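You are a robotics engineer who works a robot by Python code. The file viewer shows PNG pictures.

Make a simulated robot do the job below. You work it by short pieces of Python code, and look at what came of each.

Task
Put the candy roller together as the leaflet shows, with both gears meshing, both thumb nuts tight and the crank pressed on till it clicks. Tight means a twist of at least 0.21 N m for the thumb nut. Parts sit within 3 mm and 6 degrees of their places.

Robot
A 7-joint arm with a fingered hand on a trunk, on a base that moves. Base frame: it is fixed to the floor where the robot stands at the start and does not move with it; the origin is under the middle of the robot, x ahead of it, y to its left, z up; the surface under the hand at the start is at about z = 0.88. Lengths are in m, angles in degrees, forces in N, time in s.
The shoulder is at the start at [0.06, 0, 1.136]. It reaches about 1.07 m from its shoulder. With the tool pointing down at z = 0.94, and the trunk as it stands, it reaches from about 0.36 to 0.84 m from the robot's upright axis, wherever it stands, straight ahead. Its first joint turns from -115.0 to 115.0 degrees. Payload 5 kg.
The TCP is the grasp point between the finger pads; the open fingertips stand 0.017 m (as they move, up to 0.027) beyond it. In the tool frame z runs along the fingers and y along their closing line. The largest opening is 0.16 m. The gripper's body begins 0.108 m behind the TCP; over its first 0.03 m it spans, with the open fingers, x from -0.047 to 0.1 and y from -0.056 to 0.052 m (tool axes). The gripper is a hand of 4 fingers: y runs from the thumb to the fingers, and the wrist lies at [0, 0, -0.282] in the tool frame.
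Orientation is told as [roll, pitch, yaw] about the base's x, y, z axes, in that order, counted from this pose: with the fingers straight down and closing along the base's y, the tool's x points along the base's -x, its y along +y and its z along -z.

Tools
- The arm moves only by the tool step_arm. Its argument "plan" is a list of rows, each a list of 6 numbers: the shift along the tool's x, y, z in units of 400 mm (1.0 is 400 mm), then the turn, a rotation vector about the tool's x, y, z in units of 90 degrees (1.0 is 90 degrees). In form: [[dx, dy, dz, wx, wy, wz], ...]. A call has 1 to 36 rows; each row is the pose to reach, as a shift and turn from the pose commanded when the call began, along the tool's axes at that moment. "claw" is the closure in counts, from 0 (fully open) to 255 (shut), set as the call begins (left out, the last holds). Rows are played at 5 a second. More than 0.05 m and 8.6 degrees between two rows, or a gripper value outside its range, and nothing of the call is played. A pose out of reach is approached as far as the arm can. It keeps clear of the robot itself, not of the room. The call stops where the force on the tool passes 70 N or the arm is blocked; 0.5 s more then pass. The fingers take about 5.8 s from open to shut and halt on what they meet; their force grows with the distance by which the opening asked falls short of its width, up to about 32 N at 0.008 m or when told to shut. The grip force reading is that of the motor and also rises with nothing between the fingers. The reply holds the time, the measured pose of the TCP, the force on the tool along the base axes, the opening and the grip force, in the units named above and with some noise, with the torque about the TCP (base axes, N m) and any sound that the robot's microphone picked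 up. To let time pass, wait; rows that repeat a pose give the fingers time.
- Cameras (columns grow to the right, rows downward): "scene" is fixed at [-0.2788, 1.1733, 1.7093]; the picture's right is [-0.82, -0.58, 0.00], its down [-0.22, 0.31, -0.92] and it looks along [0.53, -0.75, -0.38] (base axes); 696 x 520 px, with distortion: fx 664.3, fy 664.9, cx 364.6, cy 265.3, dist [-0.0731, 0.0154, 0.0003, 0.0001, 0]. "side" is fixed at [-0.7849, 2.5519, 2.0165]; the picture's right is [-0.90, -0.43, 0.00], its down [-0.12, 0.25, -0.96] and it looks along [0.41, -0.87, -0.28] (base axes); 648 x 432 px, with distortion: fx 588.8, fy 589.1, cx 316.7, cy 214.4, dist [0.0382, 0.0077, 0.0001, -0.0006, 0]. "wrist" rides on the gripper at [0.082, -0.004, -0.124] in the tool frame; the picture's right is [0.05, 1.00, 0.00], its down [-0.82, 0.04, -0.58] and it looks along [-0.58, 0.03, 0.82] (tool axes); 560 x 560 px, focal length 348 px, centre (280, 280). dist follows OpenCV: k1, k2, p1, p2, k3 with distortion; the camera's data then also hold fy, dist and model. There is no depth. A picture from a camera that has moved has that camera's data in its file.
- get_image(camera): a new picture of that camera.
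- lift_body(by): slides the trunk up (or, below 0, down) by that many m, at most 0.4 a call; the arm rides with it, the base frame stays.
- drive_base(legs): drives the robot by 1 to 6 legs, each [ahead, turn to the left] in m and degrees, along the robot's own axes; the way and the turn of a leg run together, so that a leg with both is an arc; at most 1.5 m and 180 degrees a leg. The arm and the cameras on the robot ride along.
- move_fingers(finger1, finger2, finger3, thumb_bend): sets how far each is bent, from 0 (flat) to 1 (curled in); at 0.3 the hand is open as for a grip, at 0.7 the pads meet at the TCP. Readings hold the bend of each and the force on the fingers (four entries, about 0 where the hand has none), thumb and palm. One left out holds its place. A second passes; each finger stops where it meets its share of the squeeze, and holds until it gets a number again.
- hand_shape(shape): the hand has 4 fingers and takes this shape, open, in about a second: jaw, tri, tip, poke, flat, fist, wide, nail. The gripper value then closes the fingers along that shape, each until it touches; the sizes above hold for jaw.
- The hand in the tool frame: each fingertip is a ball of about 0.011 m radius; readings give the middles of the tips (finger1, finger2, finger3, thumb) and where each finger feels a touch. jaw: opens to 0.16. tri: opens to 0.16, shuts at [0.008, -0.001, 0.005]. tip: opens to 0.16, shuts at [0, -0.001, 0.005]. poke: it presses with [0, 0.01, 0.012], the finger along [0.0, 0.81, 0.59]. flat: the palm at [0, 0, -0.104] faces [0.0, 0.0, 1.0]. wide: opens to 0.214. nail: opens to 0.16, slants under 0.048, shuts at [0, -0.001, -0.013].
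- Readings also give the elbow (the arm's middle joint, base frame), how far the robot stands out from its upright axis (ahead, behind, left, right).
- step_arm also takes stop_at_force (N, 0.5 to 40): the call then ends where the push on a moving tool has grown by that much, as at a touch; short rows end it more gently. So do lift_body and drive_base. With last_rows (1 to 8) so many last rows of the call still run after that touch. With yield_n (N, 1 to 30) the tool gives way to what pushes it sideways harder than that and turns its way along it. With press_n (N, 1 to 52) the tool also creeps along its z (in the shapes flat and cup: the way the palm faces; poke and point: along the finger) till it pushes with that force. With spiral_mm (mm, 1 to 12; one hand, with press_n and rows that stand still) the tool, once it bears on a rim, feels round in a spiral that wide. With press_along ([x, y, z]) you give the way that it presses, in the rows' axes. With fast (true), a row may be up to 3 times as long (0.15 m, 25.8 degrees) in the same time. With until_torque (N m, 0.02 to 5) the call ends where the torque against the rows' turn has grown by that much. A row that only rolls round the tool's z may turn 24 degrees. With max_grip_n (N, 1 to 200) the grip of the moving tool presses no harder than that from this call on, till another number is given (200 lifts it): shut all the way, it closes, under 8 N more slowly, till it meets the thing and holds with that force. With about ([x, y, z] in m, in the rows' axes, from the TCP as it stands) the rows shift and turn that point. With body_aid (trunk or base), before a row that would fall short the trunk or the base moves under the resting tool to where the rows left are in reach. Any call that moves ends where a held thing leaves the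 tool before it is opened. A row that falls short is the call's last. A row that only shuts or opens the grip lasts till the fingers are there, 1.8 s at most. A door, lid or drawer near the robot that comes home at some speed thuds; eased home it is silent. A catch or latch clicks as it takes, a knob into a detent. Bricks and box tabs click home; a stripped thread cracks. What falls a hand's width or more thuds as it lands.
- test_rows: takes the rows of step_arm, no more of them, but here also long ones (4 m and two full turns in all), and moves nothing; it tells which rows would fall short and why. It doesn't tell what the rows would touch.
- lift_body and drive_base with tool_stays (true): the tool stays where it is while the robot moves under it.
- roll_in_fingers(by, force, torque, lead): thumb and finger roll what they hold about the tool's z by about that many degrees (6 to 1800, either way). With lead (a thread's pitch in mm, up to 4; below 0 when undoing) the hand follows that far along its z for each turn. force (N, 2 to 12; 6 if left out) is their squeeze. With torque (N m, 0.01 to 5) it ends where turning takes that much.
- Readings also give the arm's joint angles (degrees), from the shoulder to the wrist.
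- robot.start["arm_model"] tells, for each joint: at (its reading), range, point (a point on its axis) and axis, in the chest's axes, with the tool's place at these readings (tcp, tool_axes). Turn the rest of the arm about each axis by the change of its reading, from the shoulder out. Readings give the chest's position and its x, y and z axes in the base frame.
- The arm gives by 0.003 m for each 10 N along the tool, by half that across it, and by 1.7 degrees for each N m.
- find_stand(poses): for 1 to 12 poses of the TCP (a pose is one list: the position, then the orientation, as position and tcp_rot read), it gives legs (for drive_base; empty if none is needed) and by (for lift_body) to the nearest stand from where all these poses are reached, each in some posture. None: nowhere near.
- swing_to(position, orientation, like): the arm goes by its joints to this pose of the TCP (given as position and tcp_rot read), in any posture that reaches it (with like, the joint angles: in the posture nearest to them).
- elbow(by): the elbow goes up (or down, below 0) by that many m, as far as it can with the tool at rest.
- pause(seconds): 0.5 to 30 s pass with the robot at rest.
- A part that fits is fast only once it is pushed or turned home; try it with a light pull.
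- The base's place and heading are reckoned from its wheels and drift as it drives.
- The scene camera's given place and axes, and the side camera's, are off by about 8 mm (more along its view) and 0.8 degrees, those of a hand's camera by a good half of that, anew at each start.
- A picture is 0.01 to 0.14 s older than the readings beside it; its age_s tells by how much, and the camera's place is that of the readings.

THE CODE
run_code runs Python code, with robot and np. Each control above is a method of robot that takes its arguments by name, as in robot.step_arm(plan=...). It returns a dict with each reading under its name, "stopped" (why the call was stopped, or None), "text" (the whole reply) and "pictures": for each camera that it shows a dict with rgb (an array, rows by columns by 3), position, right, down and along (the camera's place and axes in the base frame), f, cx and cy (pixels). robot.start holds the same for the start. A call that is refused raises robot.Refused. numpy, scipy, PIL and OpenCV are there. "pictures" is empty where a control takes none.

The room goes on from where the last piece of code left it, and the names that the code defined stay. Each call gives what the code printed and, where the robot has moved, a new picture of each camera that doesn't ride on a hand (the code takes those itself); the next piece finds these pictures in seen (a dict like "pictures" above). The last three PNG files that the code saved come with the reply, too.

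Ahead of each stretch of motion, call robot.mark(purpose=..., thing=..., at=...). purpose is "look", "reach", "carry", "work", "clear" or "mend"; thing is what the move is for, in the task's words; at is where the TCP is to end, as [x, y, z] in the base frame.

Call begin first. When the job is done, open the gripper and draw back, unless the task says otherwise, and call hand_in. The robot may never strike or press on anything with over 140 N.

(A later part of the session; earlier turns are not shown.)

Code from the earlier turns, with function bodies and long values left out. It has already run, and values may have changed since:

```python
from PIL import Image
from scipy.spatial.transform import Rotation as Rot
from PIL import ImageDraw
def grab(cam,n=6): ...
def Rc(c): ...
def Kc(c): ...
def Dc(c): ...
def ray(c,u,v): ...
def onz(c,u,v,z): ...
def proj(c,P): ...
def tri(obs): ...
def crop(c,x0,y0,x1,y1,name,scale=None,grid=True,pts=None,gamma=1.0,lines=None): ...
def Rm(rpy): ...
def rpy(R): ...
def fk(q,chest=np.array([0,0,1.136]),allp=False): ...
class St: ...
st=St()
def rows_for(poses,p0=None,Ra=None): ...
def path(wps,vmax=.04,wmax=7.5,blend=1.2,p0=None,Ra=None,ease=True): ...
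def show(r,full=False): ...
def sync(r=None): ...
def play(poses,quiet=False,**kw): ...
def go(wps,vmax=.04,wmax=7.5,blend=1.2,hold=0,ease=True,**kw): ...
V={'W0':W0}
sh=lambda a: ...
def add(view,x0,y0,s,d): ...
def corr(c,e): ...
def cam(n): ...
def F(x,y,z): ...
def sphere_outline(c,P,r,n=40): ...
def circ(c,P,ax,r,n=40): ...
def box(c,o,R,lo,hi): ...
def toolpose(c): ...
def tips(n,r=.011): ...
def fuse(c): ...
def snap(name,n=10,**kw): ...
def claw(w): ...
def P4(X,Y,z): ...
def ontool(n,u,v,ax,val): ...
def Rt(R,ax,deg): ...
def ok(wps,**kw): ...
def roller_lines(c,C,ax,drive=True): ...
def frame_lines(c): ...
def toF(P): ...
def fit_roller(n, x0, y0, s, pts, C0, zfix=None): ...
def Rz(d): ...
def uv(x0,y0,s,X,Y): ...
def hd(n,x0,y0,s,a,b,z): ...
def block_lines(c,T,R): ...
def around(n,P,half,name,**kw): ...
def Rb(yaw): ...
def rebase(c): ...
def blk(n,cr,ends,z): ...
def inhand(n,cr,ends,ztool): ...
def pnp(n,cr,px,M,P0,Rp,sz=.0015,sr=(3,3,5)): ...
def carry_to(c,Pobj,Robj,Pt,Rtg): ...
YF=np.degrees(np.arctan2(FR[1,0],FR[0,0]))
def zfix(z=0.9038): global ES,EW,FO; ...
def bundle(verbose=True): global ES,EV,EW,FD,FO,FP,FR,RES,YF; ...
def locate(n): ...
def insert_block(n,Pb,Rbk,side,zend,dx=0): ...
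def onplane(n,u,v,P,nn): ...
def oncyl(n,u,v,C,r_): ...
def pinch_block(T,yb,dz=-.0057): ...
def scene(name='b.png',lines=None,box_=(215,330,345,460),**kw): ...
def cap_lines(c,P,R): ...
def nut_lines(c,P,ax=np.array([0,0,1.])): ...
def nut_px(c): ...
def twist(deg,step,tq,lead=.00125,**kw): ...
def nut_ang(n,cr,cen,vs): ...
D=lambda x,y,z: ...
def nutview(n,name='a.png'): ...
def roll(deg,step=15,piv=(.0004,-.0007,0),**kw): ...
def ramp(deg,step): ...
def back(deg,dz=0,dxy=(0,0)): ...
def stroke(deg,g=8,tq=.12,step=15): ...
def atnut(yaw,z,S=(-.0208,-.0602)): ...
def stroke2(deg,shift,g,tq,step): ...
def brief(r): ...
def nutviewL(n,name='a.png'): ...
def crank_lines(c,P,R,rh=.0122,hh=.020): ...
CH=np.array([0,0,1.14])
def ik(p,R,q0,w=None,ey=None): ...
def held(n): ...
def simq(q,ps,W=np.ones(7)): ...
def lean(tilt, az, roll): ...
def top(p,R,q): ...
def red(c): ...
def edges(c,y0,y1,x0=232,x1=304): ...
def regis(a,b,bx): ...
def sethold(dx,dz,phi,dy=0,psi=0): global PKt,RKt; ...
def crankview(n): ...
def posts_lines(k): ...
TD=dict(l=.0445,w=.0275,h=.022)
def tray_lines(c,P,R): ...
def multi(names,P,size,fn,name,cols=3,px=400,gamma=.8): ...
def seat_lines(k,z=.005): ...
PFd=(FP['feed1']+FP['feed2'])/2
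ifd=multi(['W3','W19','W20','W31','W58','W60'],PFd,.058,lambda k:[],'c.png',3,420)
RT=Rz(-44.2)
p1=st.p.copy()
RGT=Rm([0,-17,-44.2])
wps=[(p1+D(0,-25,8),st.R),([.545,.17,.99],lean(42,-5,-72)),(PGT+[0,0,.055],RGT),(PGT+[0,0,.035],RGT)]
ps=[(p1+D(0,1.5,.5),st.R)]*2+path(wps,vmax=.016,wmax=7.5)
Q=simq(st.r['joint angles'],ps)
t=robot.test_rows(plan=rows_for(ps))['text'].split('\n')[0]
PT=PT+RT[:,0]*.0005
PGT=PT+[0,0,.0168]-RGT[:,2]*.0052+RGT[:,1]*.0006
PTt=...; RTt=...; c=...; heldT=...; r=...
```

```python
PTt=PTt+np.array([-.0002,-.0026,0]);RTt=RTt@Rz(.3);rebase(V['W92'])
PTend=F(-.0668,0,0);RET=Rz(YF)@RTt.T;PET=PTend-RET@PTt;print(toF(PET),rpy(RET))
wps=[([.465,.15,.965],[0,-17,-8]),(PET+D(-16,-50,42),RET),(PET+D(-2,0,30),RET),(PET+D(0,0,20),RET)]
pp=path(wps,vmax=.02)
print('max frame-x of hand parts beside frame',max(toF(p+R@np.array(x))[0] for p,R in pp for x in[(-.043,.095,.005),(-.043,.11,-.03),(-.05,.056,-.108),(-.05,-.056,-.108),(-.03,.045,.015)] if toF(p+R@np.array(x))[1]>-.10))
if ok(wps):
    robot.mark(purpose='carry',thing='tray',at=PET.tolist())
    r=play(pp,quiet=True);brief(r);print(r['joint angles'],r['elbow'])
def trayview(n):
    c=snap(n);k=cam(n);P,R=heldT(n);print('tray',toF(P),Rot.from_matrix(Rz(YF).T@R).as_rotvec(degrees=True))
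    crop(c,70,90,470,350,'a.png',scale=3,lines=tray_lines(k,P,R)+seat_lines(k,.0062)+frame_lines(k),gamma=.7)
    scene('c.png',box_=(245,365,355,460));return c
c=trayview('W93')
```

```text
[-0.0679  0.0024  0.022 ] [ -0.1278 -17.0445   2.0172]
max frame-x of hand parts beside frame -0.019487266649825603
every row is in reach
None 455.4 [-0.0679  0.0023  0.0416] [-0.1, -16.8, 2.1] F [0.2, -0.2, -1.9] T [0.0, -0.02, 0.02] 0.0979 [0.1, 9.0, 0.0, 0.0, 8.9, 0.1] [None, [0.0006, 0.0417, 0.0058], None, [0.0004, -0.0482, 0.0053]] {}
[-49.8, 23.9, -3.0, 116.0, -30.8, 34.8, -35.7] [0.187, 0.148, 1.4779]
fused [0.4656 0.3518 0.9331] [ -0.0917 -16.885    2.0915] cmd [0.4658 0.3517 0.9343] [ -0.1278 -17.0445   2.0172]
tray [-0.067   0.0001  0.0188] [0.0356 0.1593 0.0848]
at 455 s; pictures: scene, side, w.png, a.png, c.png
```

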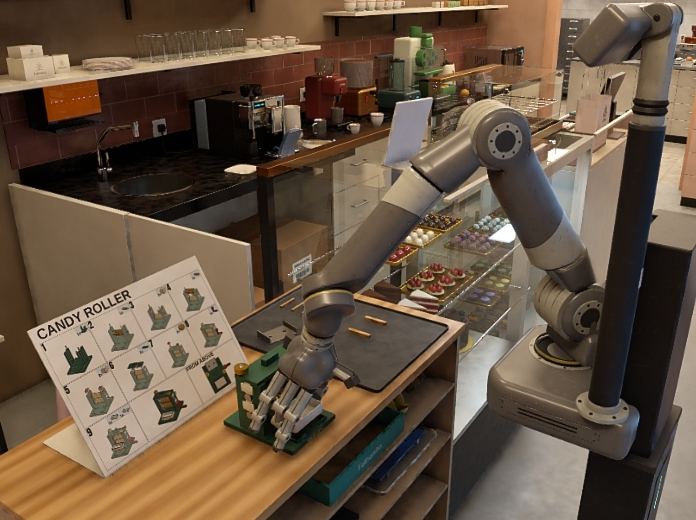

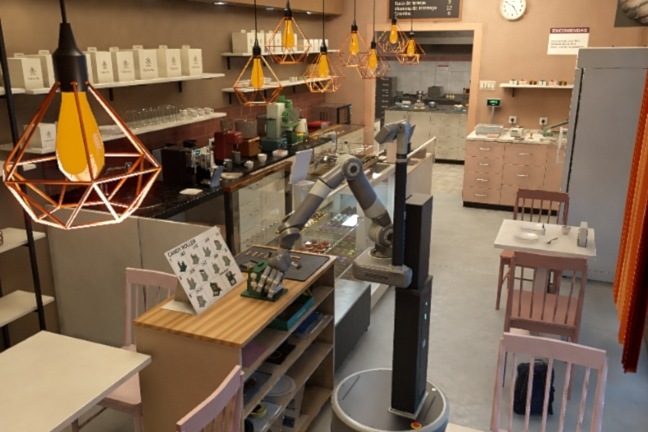

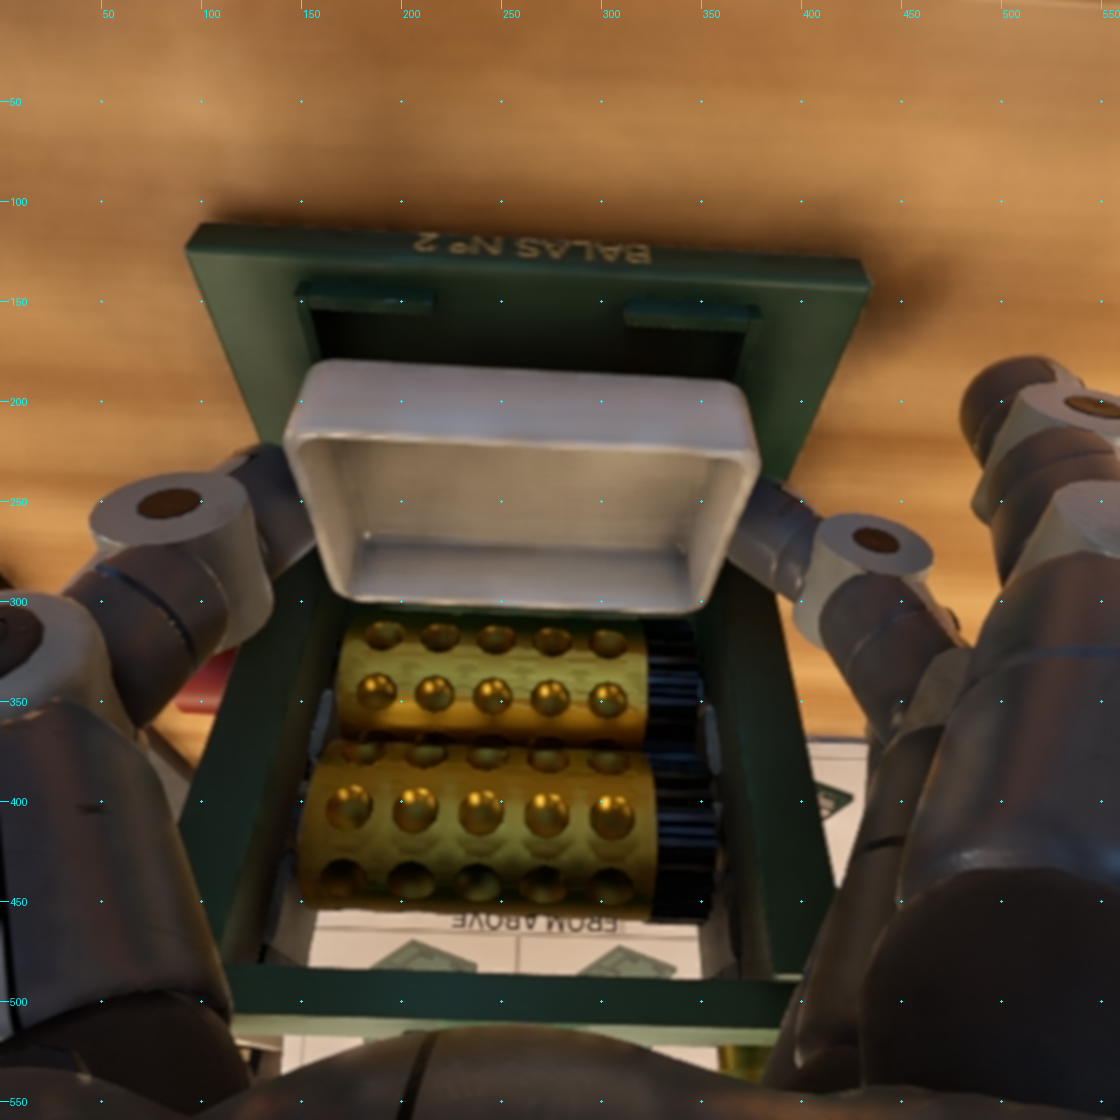

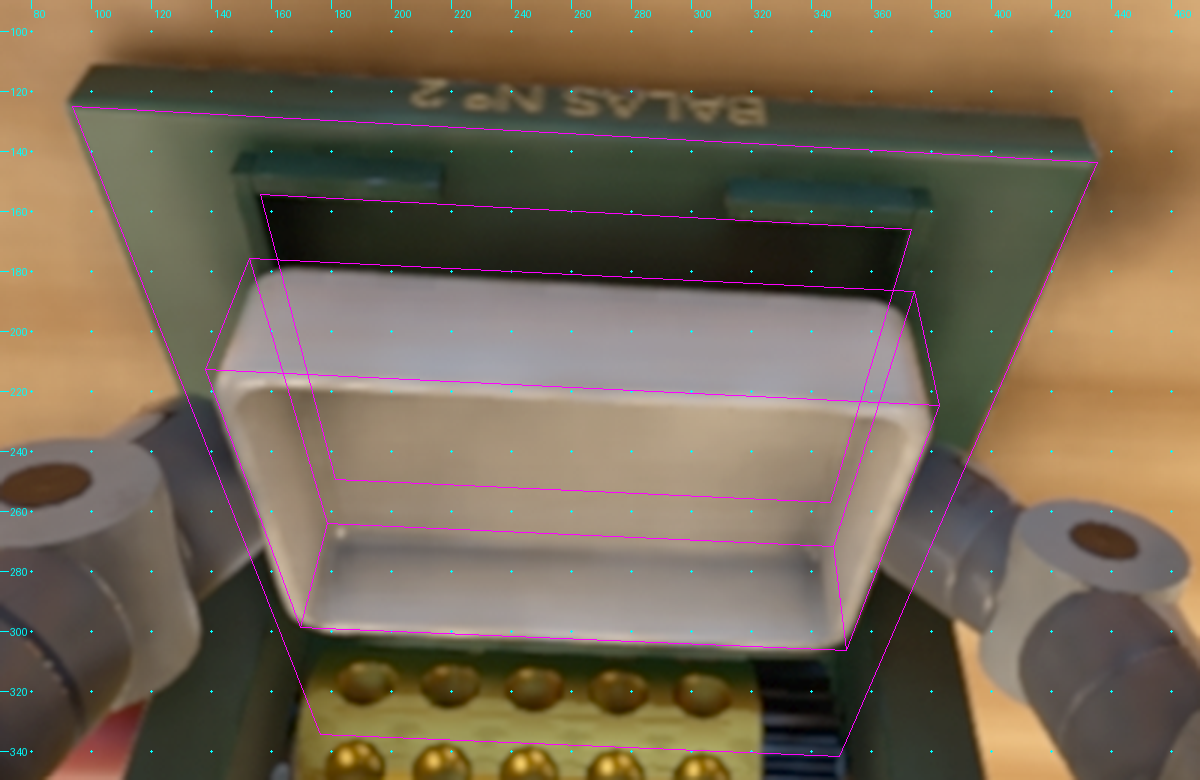

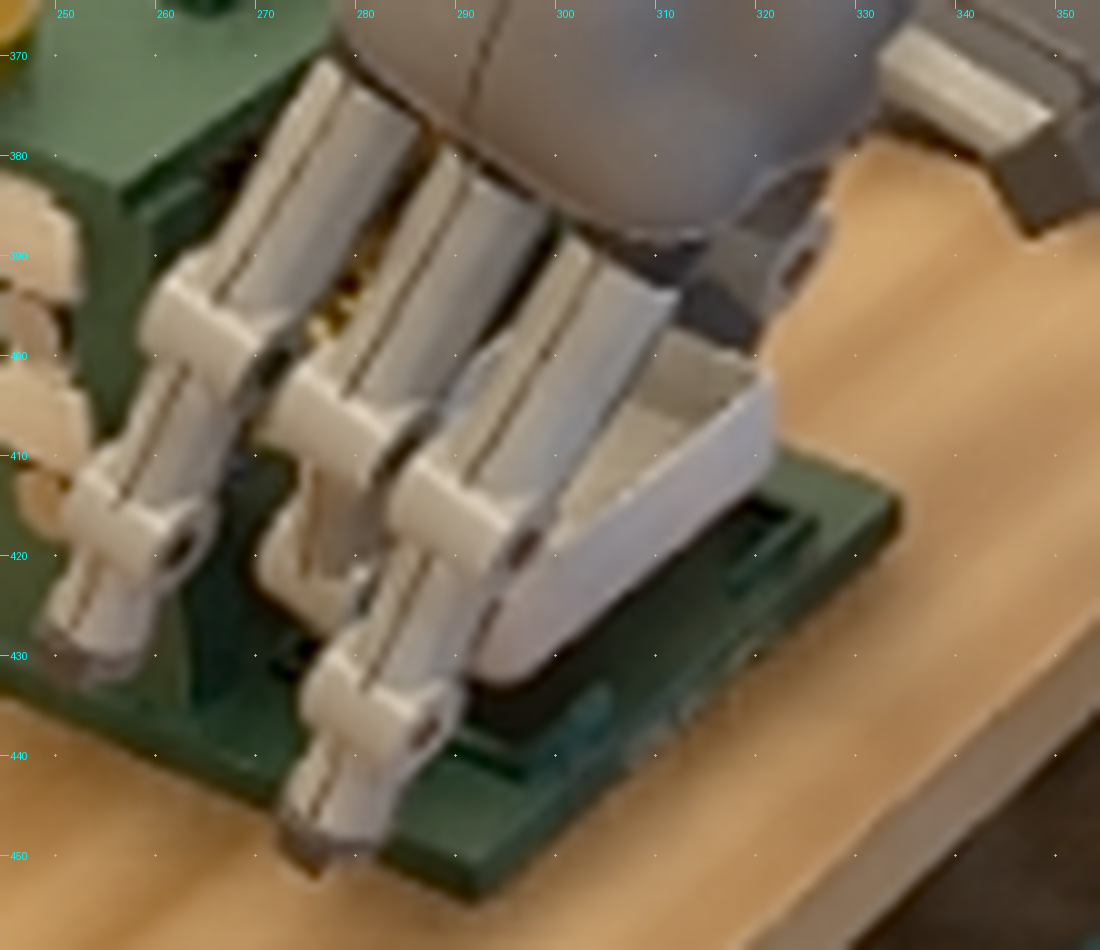

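```python
rebase(V['W93']);p1=st.p.copy()
r=go([(p1+D(-.1,-.3,-8),st.R),(p1+D(-.1,-.3,-20.3),st.R)],vmax=.003,blend=.5,stop_at_force=2,quiet=True);brief(r)
c=trayview('W94');crop(c,290,310,390,490,'b.png',scale=6,gamma=.5)
```

```text
stopped in row 9: the force on the tool changed by as much as was asked; the commanded pose now lies on the row's line, as far along as the tool got 457.9 [-0.069   0.0035  0.0226] [0.0, -17.0, 2.2] F [-0.1, 0.1, -1.0] T [0.01, 0.06, -0.03] 0.0978 [0.0, 9.2, 0.0, 0.0, 9.4, 0.0] [None, [0.0005, 0.0426, 0.0064], None, [0.0003, -0.0482, 0.0055]] {}
fused [0.4655 0.3522 0.9149] [  0.059  -17.0125   2.1206] cmd [0.4647 0.3528 0.9148] [ -0.  -17.    2.2]
tray [-0.0671  0.0006  0.0006] [0.1789 0.0307 0.1581]
at 458 s; pictures: scene, side, a.png, c.png, b.png
```

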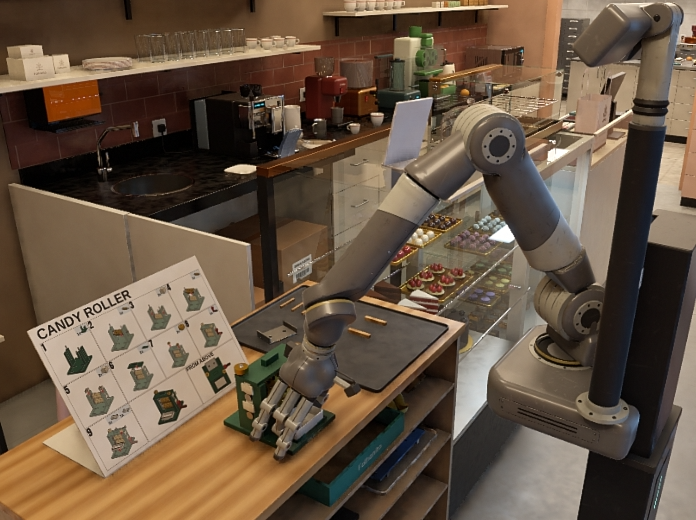

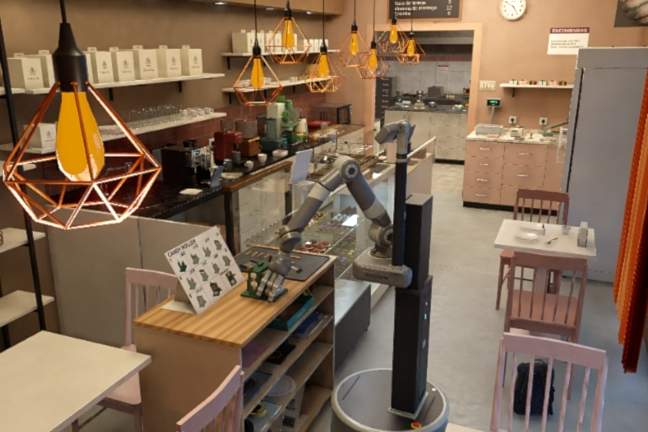

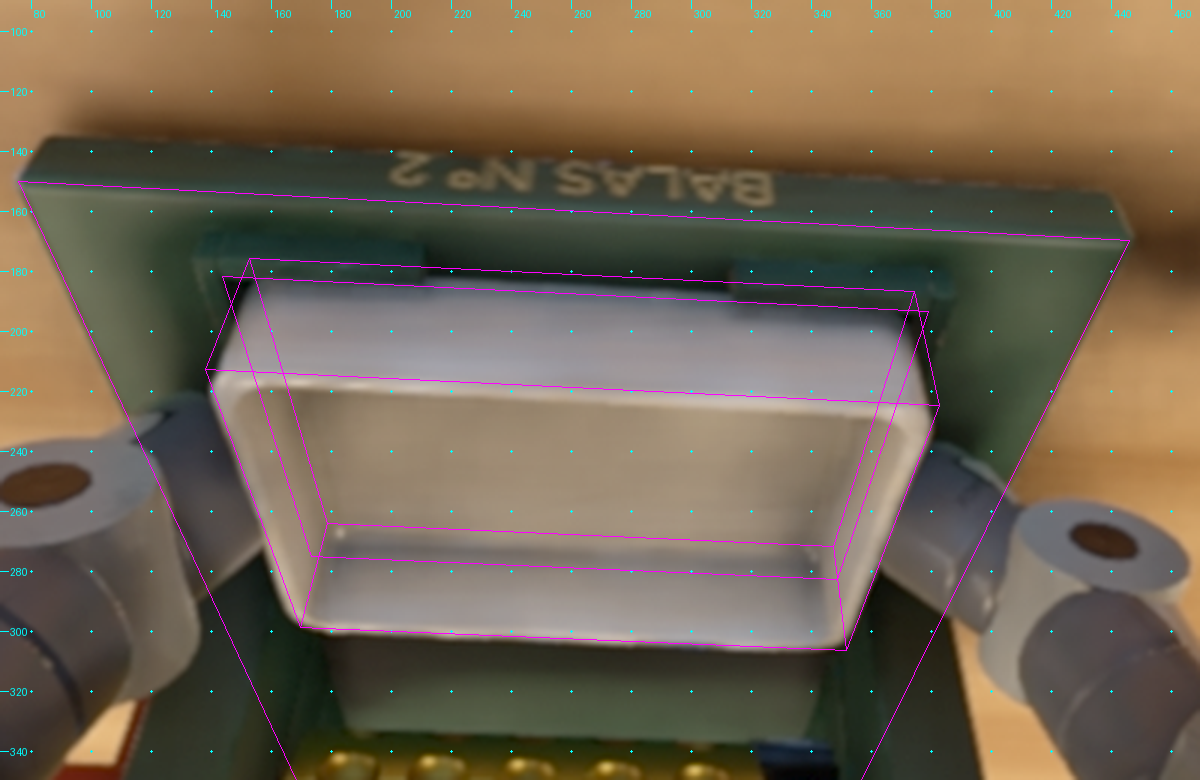

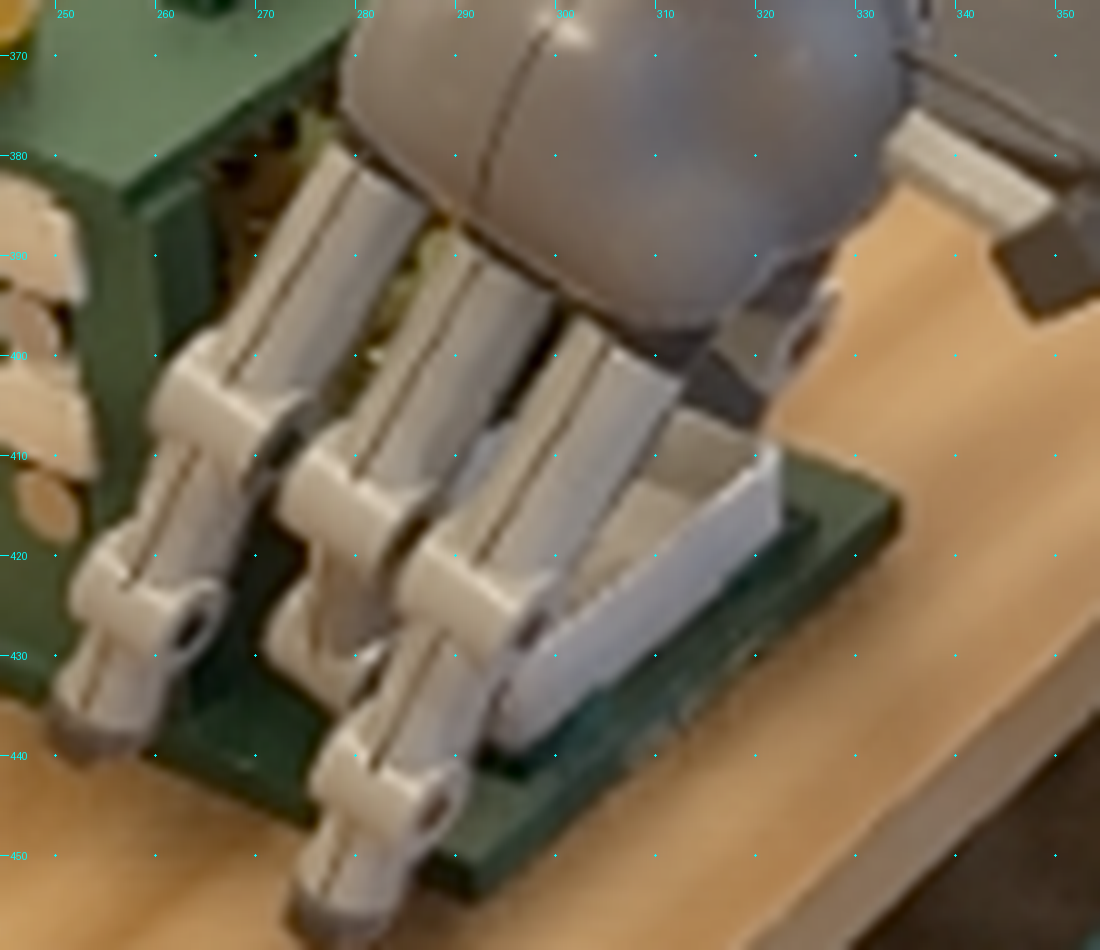

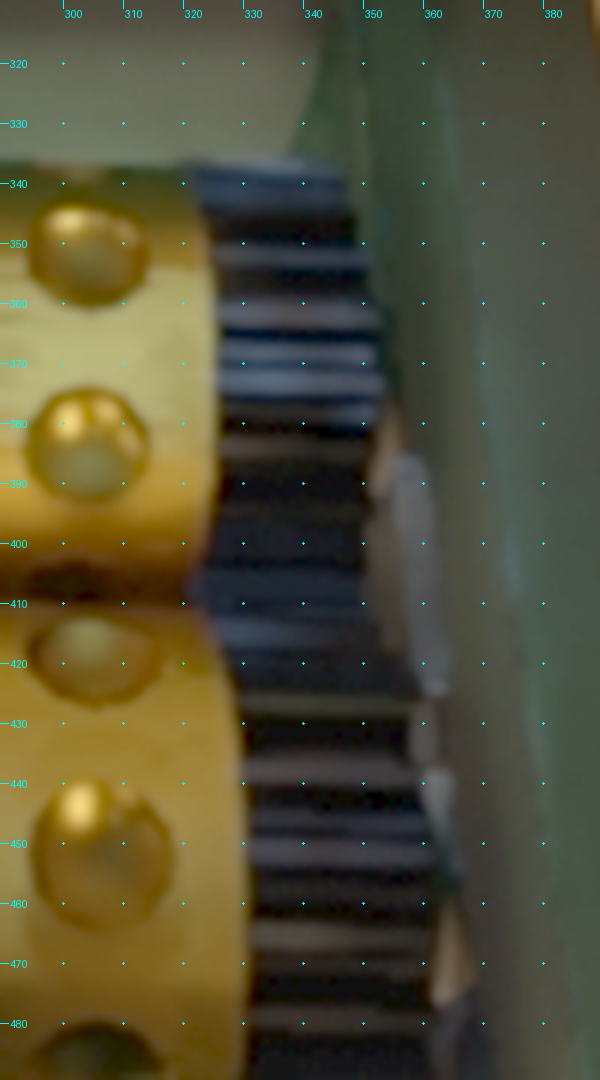

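```python
def tr(*a): 
    P,e=tri([(cam(n),*uv(*ifd[n],X,Y)) for n,X,Y in a]);return P,round(float(np.abs(e).max()),1)
h1=tr(('W19',690,282),('W3',183,265),('W31',178,503),('W58',580,669),('W20',1220,278));h2=tr(('W19',716,130),('W3',245,162),('W58',698,603),('W60',1115,603));print(h1,h2)
PF=(h1[0]+h2[0])/2;d=h2[0]-h1[0];RF=Rz(np.degrees(np.arctan2(d[1],d[0]))-90);print(PF,np.degrees(np.arctan2(d[1],d[0]))-90)
for nm,a in dict(lipA=[('W19',613,378),('W3',76,319),('W58',471,690),('W20',1142,370)],lipB=[('W19',802,336),('W3',253,358),('W58',596,775)],inA=[('W19',590,350),('W3',76,280),('W58',470,650),('W20',1118,342)],inB=[('W19',775,315),('W3',247,320),('W58',592,735)],lipC=[('W19',644,88),('W3',186,119),('W58',700,558),('W20',1208,94)],lipD=[('W3',379,173),('W58',822,662),('W60',1238,662)]).items():
    P,e=tr(*a);print(nm,RF.T@(P-PF),e)
FDm=dict(x0=-.028,x1=.028,l=.042,h=.018,t=.003)
def feed_lines(c,P,R): return box(c,P,R,(FDm['x0'],-FDm['l'],0),(FDm['x1'],FDm['l'],FDm['h']))+[circ(c,P+R@np.array([0,s*.022,FDm['t']]),R[:,2],.005) for s in(-1,1)]
PF0=np.r_[PF[:2],.883]
multi(['W19','W31','W58','W90'],PF0+[0,0,.008],.062,lambda k:feed_lines(k,PF0,RF),'a.png',2,600)
crop(V['W84'],410,160,530,290,'b.png',scale=9)
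```

```text
(array([0.7637, 0.061 , 0.8868]), 2.2) (array([0.7729, 0.104 , 0.8867]), 0.4)
[0.7683 0.0825 0.8868] -12.104164607993525
lipA [-0.0291 -0.0406  0.0137] 1.2
lipB [ 0.0282 -0.0402  0.0143] 0.6
inA [-0.0287 -0.0398 -0.0008] 0.9
inB [ 0.0295 -0.0406 -0.0007] 1.0
lipC [-0.0277  0.0408  0.0118] 3.2
lipD [0.0301 0.0407 0.0134] 0.4
at 458 s; pictures: a.png, b.png
```

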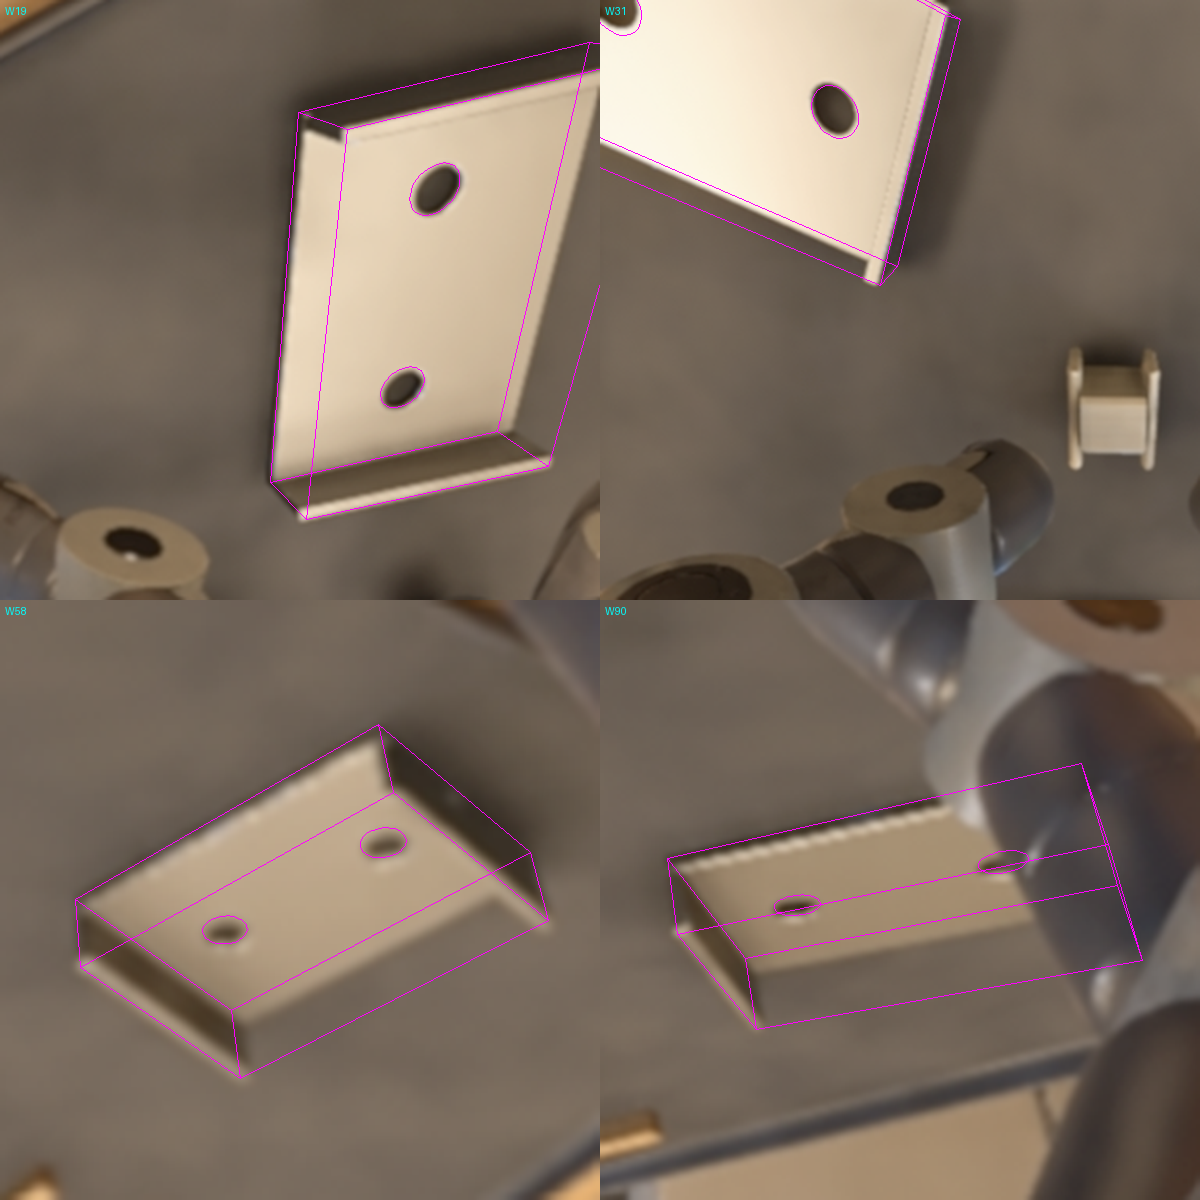

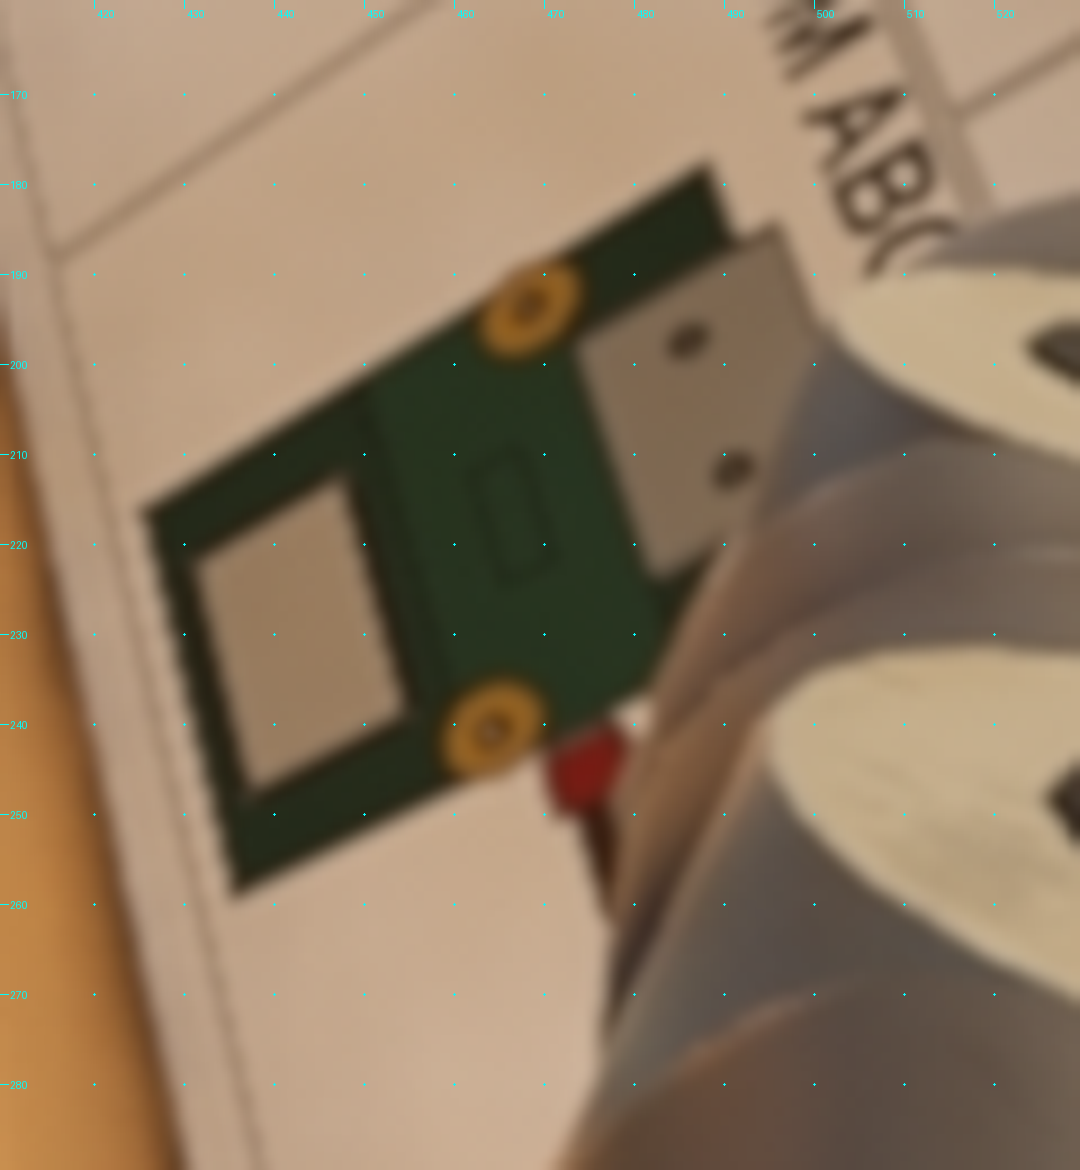

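```python
FDm.update(x0=-.029,x1=.029,l=.0418,h=.0175);rebase(V['W94']);p1=st.p.copy()
RGF=Rm([0,0,-192.1]);PGF=PF0+RF[:,0]*.006+[0,0,.0195]+RGF[:,1]*.001
def handpts(p,R,op=.065):
    L=[(s*.03,.047+t*.078,-.11+t*.095) for s in(1,-1) for t in np.linspace(0,1,9)]+[(0,op,.006),(0,-op,.004),(0,op+.02,-.02),(0,-op-.02,-.02),(0,-.085,-.06),(0,.085,-.06)]
    return np.array([toF(p+R@np.array(x)) for x in L])
def clear_frame(p,R,**kw):
    P=handpts(p,R,**kw);B=[((-.032,-.072,0),(.032,.072,.124)),((.007,.046,.12),(.035,.074,.142)),((-.035,-.074,.12),(-.007,-.046,.142)),((-.006,-.02,.12),(.006,.02,.138)),((-.012,-.094,0),(.012,-.07,.054))]
    return min(np.linalg.norm(np.maximum(0,np.maximum(np.array(lo)-P,P-np.array(hi))),axis=1).min() for lo,hi in B)-.013
wps=[(p1+D(-8,0,35),st.R),([.435,.32,1.03],[0,-11,-12]),([.49,.21,1.085],[0,-4,-62]),([.63,.12,1.06],[0,0,-128]),(PGF+[-.01,.003,.085],[0,0,-186]),(PGF+[0,0,.035],RGF)]
ps=[(p1,st.R)]*2+path(wps,vmax=.022,wmax=8.3)
Q=simq(st.r['joint angles'],ps);print([fk(q,CH,True)[2][3].round(2) for q in Q[::6]],Q[-1].round());cl=[round(clear_frame(p,R)*1000) for p,R in ps];print(cl)
t=robot.test_rows(plan=rows_for(ps))['text'].split('\n')[0];print(t,len(ps))
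if t.startswith('every') and min(cl[4:])>=10 and len(ps)<=36 and min(fk(q,CH,True)[2][3][2] for q in Q)>1.25:
    robot.mark(purpose='reach',thing='feed plate',at=PGF.tolist())
    r=play(ps,claw=claw(.104),quiet=True);brief(r);print(r['fingertips'],r['elbow'],r['joint angles'])
    c=snap('W95');cr=around('W95',PF0+[0,0,.01],130,'a.png',lines=feed_lines(cam('W95'),PF0,RF))
    s=scene('c.png',box_=(215,320,375,460),lines=lambda s:tray_lines(s,PTend,Rz(YF)))
```

```text
[array([0.19, 0.16, 1.47]), array([0.16, 0.11, 1.5 ]), array([0.15, 0.07, 1.51]), array([0.2 , 0.08, 1.49]), array([0.29, 0.11, 1.43]), array([0.38, 0.11, 1.32])] [-23.  59. -36.  57.   7.  85.  69.]
[17, 17, 18, 22, 23, 21, 20, 20, 25, 20, 16, 9, 18, 32, 53, 76, 95, 100, 99, 101, 102, 103, 106, 107, 111, 123, 143, 167, 194, 217, 229, 237, 239]
would fall short: row 29, 30, 31, 32, 33 (row 29: joint 7 at its end (1 is at the shoulder); short by 0.006 m and 87.0 degrees; another posture of the arm reaches the last pose; with body_aid the robot looks for a place from which the rows are in reach) 33
at 458 s; pictures: scene, side
```

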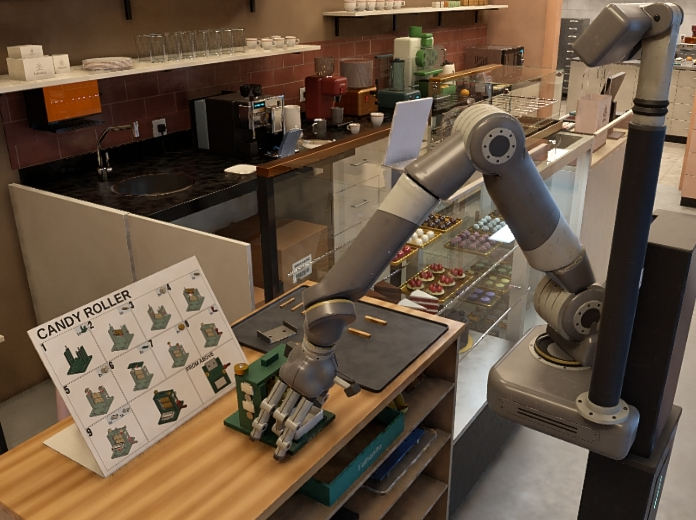

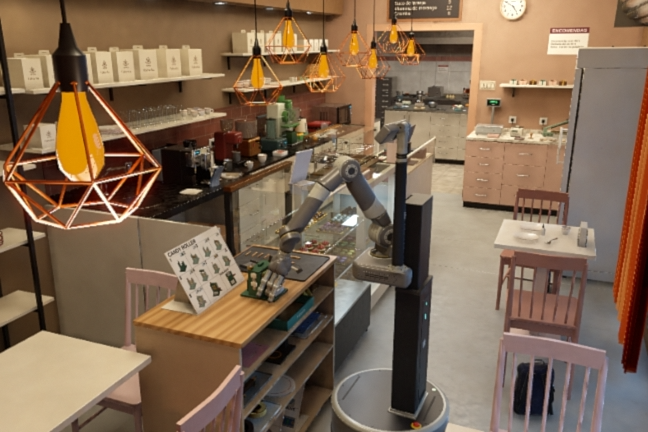

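```python
def rows_for(poses,p0=None,Ra=None):
    p0=st.p if p0 is None else p0; Ra=st.R if Ra is None else Ra;out=[];last=np.zeros(3)
    for p,R in poses:
        v=Rot.from_matrix(Ra.T@R).as_rotvec(degrees=True);n=np.linalg.norm(v)
        if n>1e-6:
            w=v*(1-360/n)
            if np.linalg.norm(w-last)<np.linalg.norm(v-last): v=w
        last=v;out.append(list(map(float,np.r_[Ra.T@(np.array(p)-p0)/.4,v/90])))
    return out
wps=[(p1+D(-8,0,35),st.R),([.43,.32,1.05],[0,-11,-10]),([.485,.21,1.095],[0,-4,-62]),([.63,.12,1.06],[0,0,-128]),(PGF+[-.01,.003,.085],[0,0,-186]),(PGF+[0,0,.035],RGF)]
ps=[(p1,st.R)]*2+path(wps,vmax=.023,wmax=8.0)
Q=simq(st.r['joint angles'],ps);cl=[round(clear_frame(p,R)*1000) for p,R in ps];print(cl)
rw=np.array(rows_for(ps));print(np.linalg.norm(np.diff(rw[:,3:],axis=0),axis=1).max()*90)
t=robot.test_rows(plan=rows_for(ps))['text'].split('\n')[0];print(t,len(ps))
if t.startswith('every') and min(cl[4:])>=12 and len(ps)<=36:
    robot.mark(purpose='reach',thing='feed plate',at=PGF.tolist())
    r=play(ps,claw=claw(.104),quiet=True);brief(r);print(r['fingertips'],r['elbow'],r['joint angles'])
    c=snap('W95');cr=around('W95',PF0+[0,0,.01],130,'a.png',lines=feed_lines(cam('W95'),PF0,RF))
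    s=scene('c.png',box_=(215,320,375,460),lines=lambda s:tray_lines(s,PTend,Rz(YF)))
```

```text
[17, 17, 18, 22, 24, 25, 28, 32, 40, 43, 37, 28, 23, 29, 38, 53, 70, 91, 104, 101, 100, 102, 103, 104, 107, 107, 112, 125, 144, 167, 193, 216, 229, 237, 239]
7.920969209648373
every row is in reach 35
None 465.8 [ 0.2279 -0.2844  0.0461] [0.5, -0.2, 167.6] F [0.5, -1.0, -0.9] T [0.02, -0.01, -0.02] 0.1034 [0.1, 0.0, 0.0, 0.0, 0.0, 0.1] None {}
[[0.0296, 0.1248, -0.0156], [0.0004, 0.0615, 0.0057], [-0.0296, 0.1256, -0.0144], [-0.0001, -0.0651, 0.0043]] [0.3892, 0.1127, 1.3101] [-22.3, 59.2, -34.6, 56.6, 5.4, 85.9, 70.0]
fused [0.7734 0.0788 0.9386] [  0.5192  -0.1982 167.5996] cmd [0.7739 0.0802 0.9375] [  0.    0.  167.9]
a.png crop 134 97 4
at 466 s; pictures: scene, side, w.png, a.png, c.png
```

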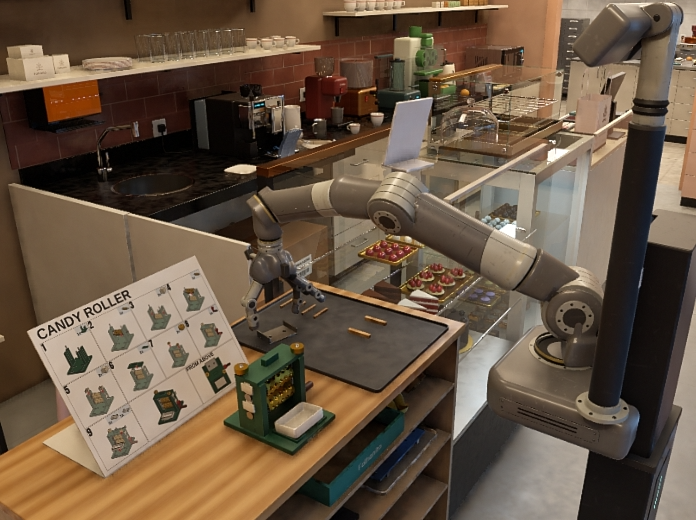

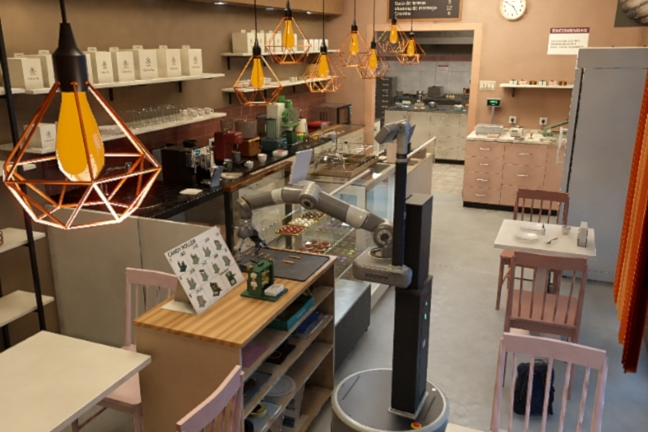

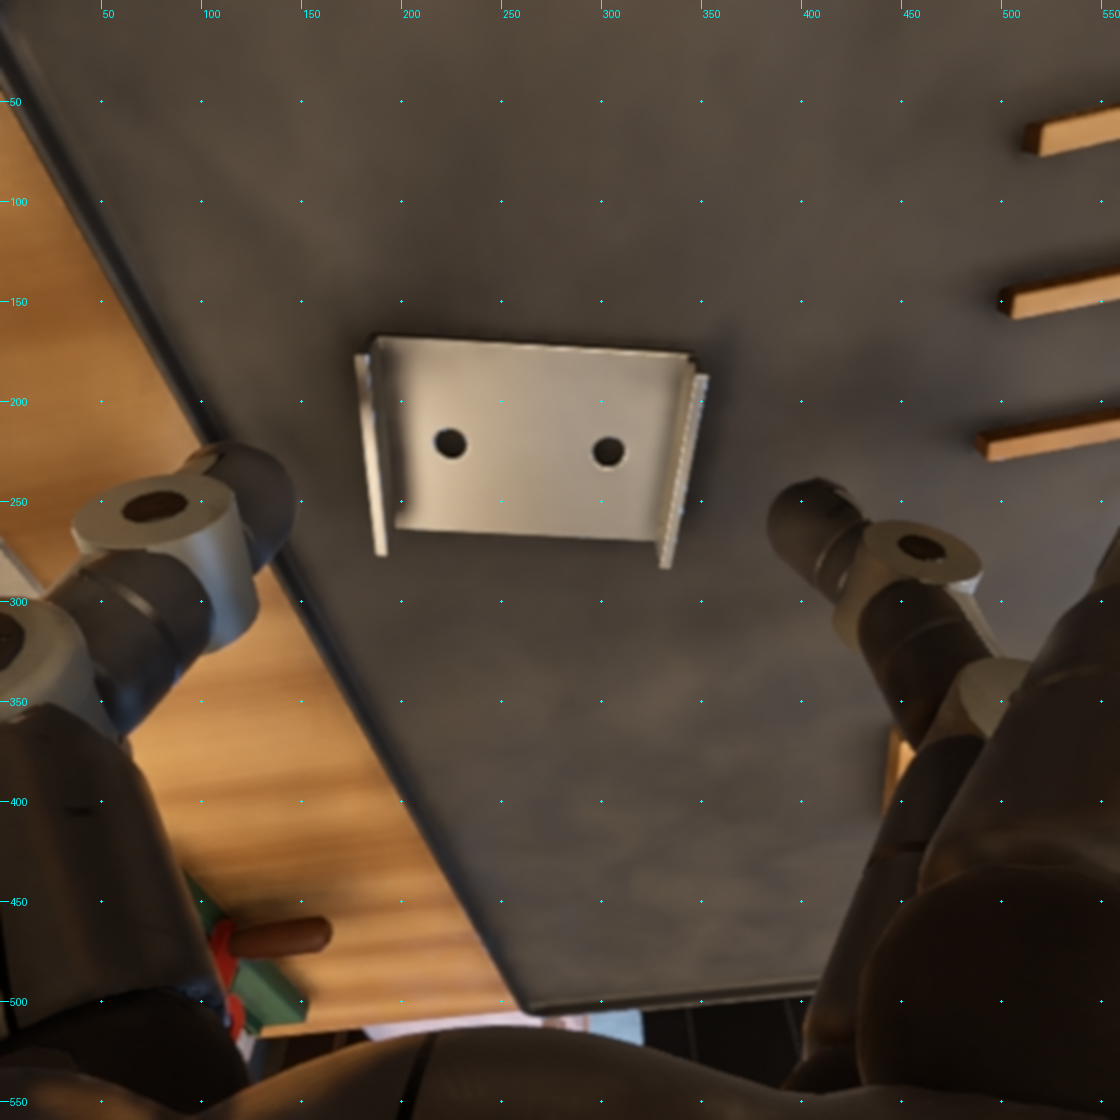

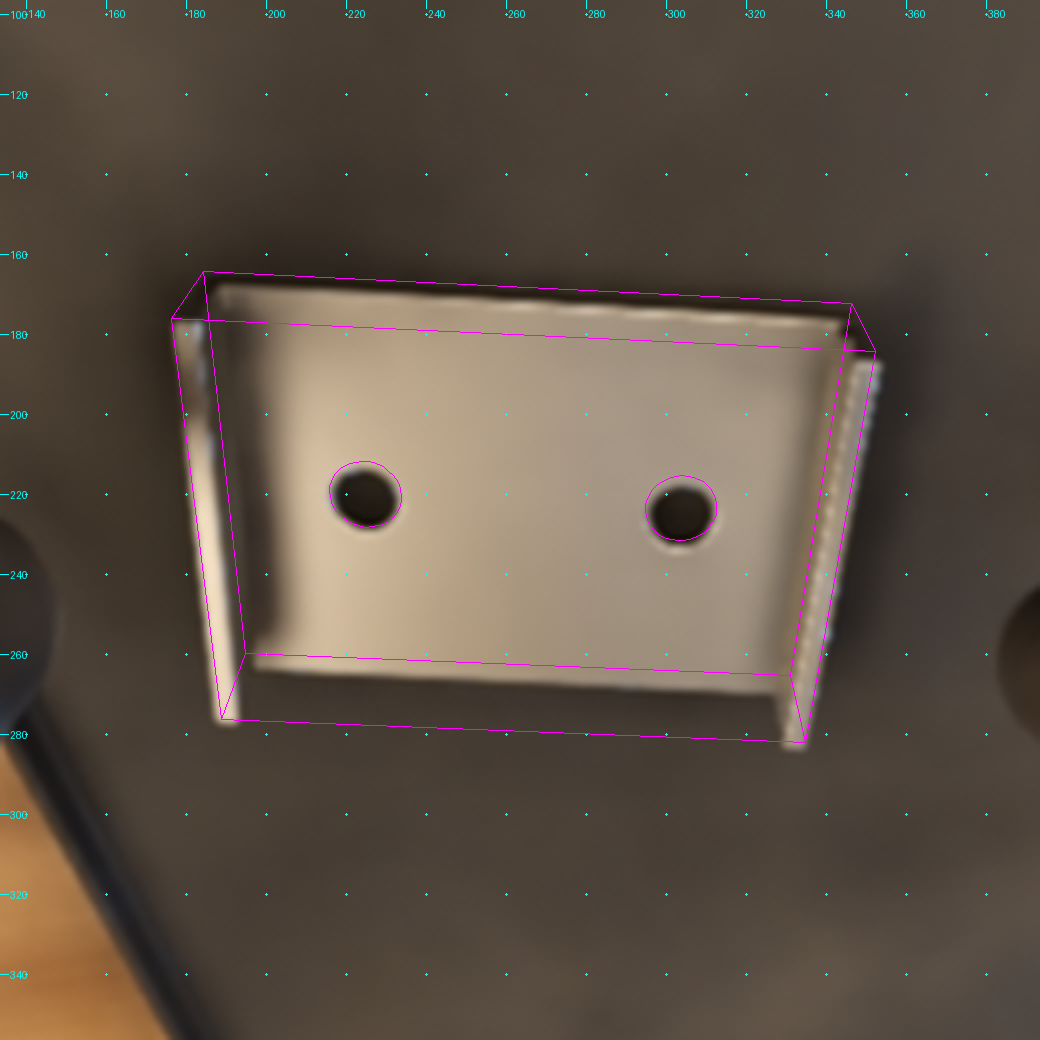

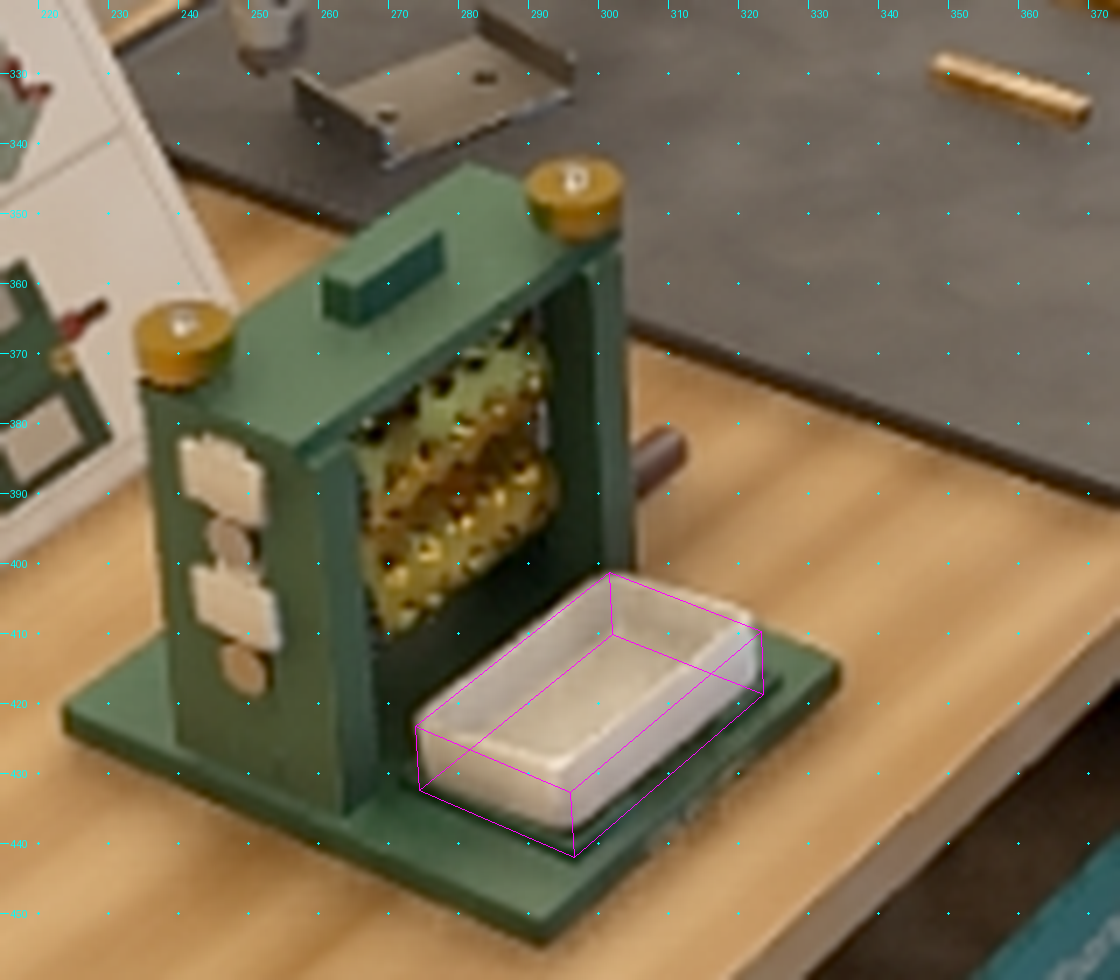

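```python
s=corr(grab('scene',12),ES);crop(s,262,392,342,458,'a.png',scale=15,gamma=.7)
Rtl=Rz(YF)@Rot.from_euler('y',6.8,degrees=True).as_matrix();Ptl=F(-.0695,0,.0033)
crop(s,262,392,342,458,'b.png',scale=15,gamma=.7,lines=tray_lines(s,Ptl,Rtl)+seat_lines(s,.0062))
sd=grab('side',10);crop(sd,235,250,305,310,'c.png',scale=15,gamma=.7)
```

```text
at 466 s; pictures: a.png, b.png, c.png
```

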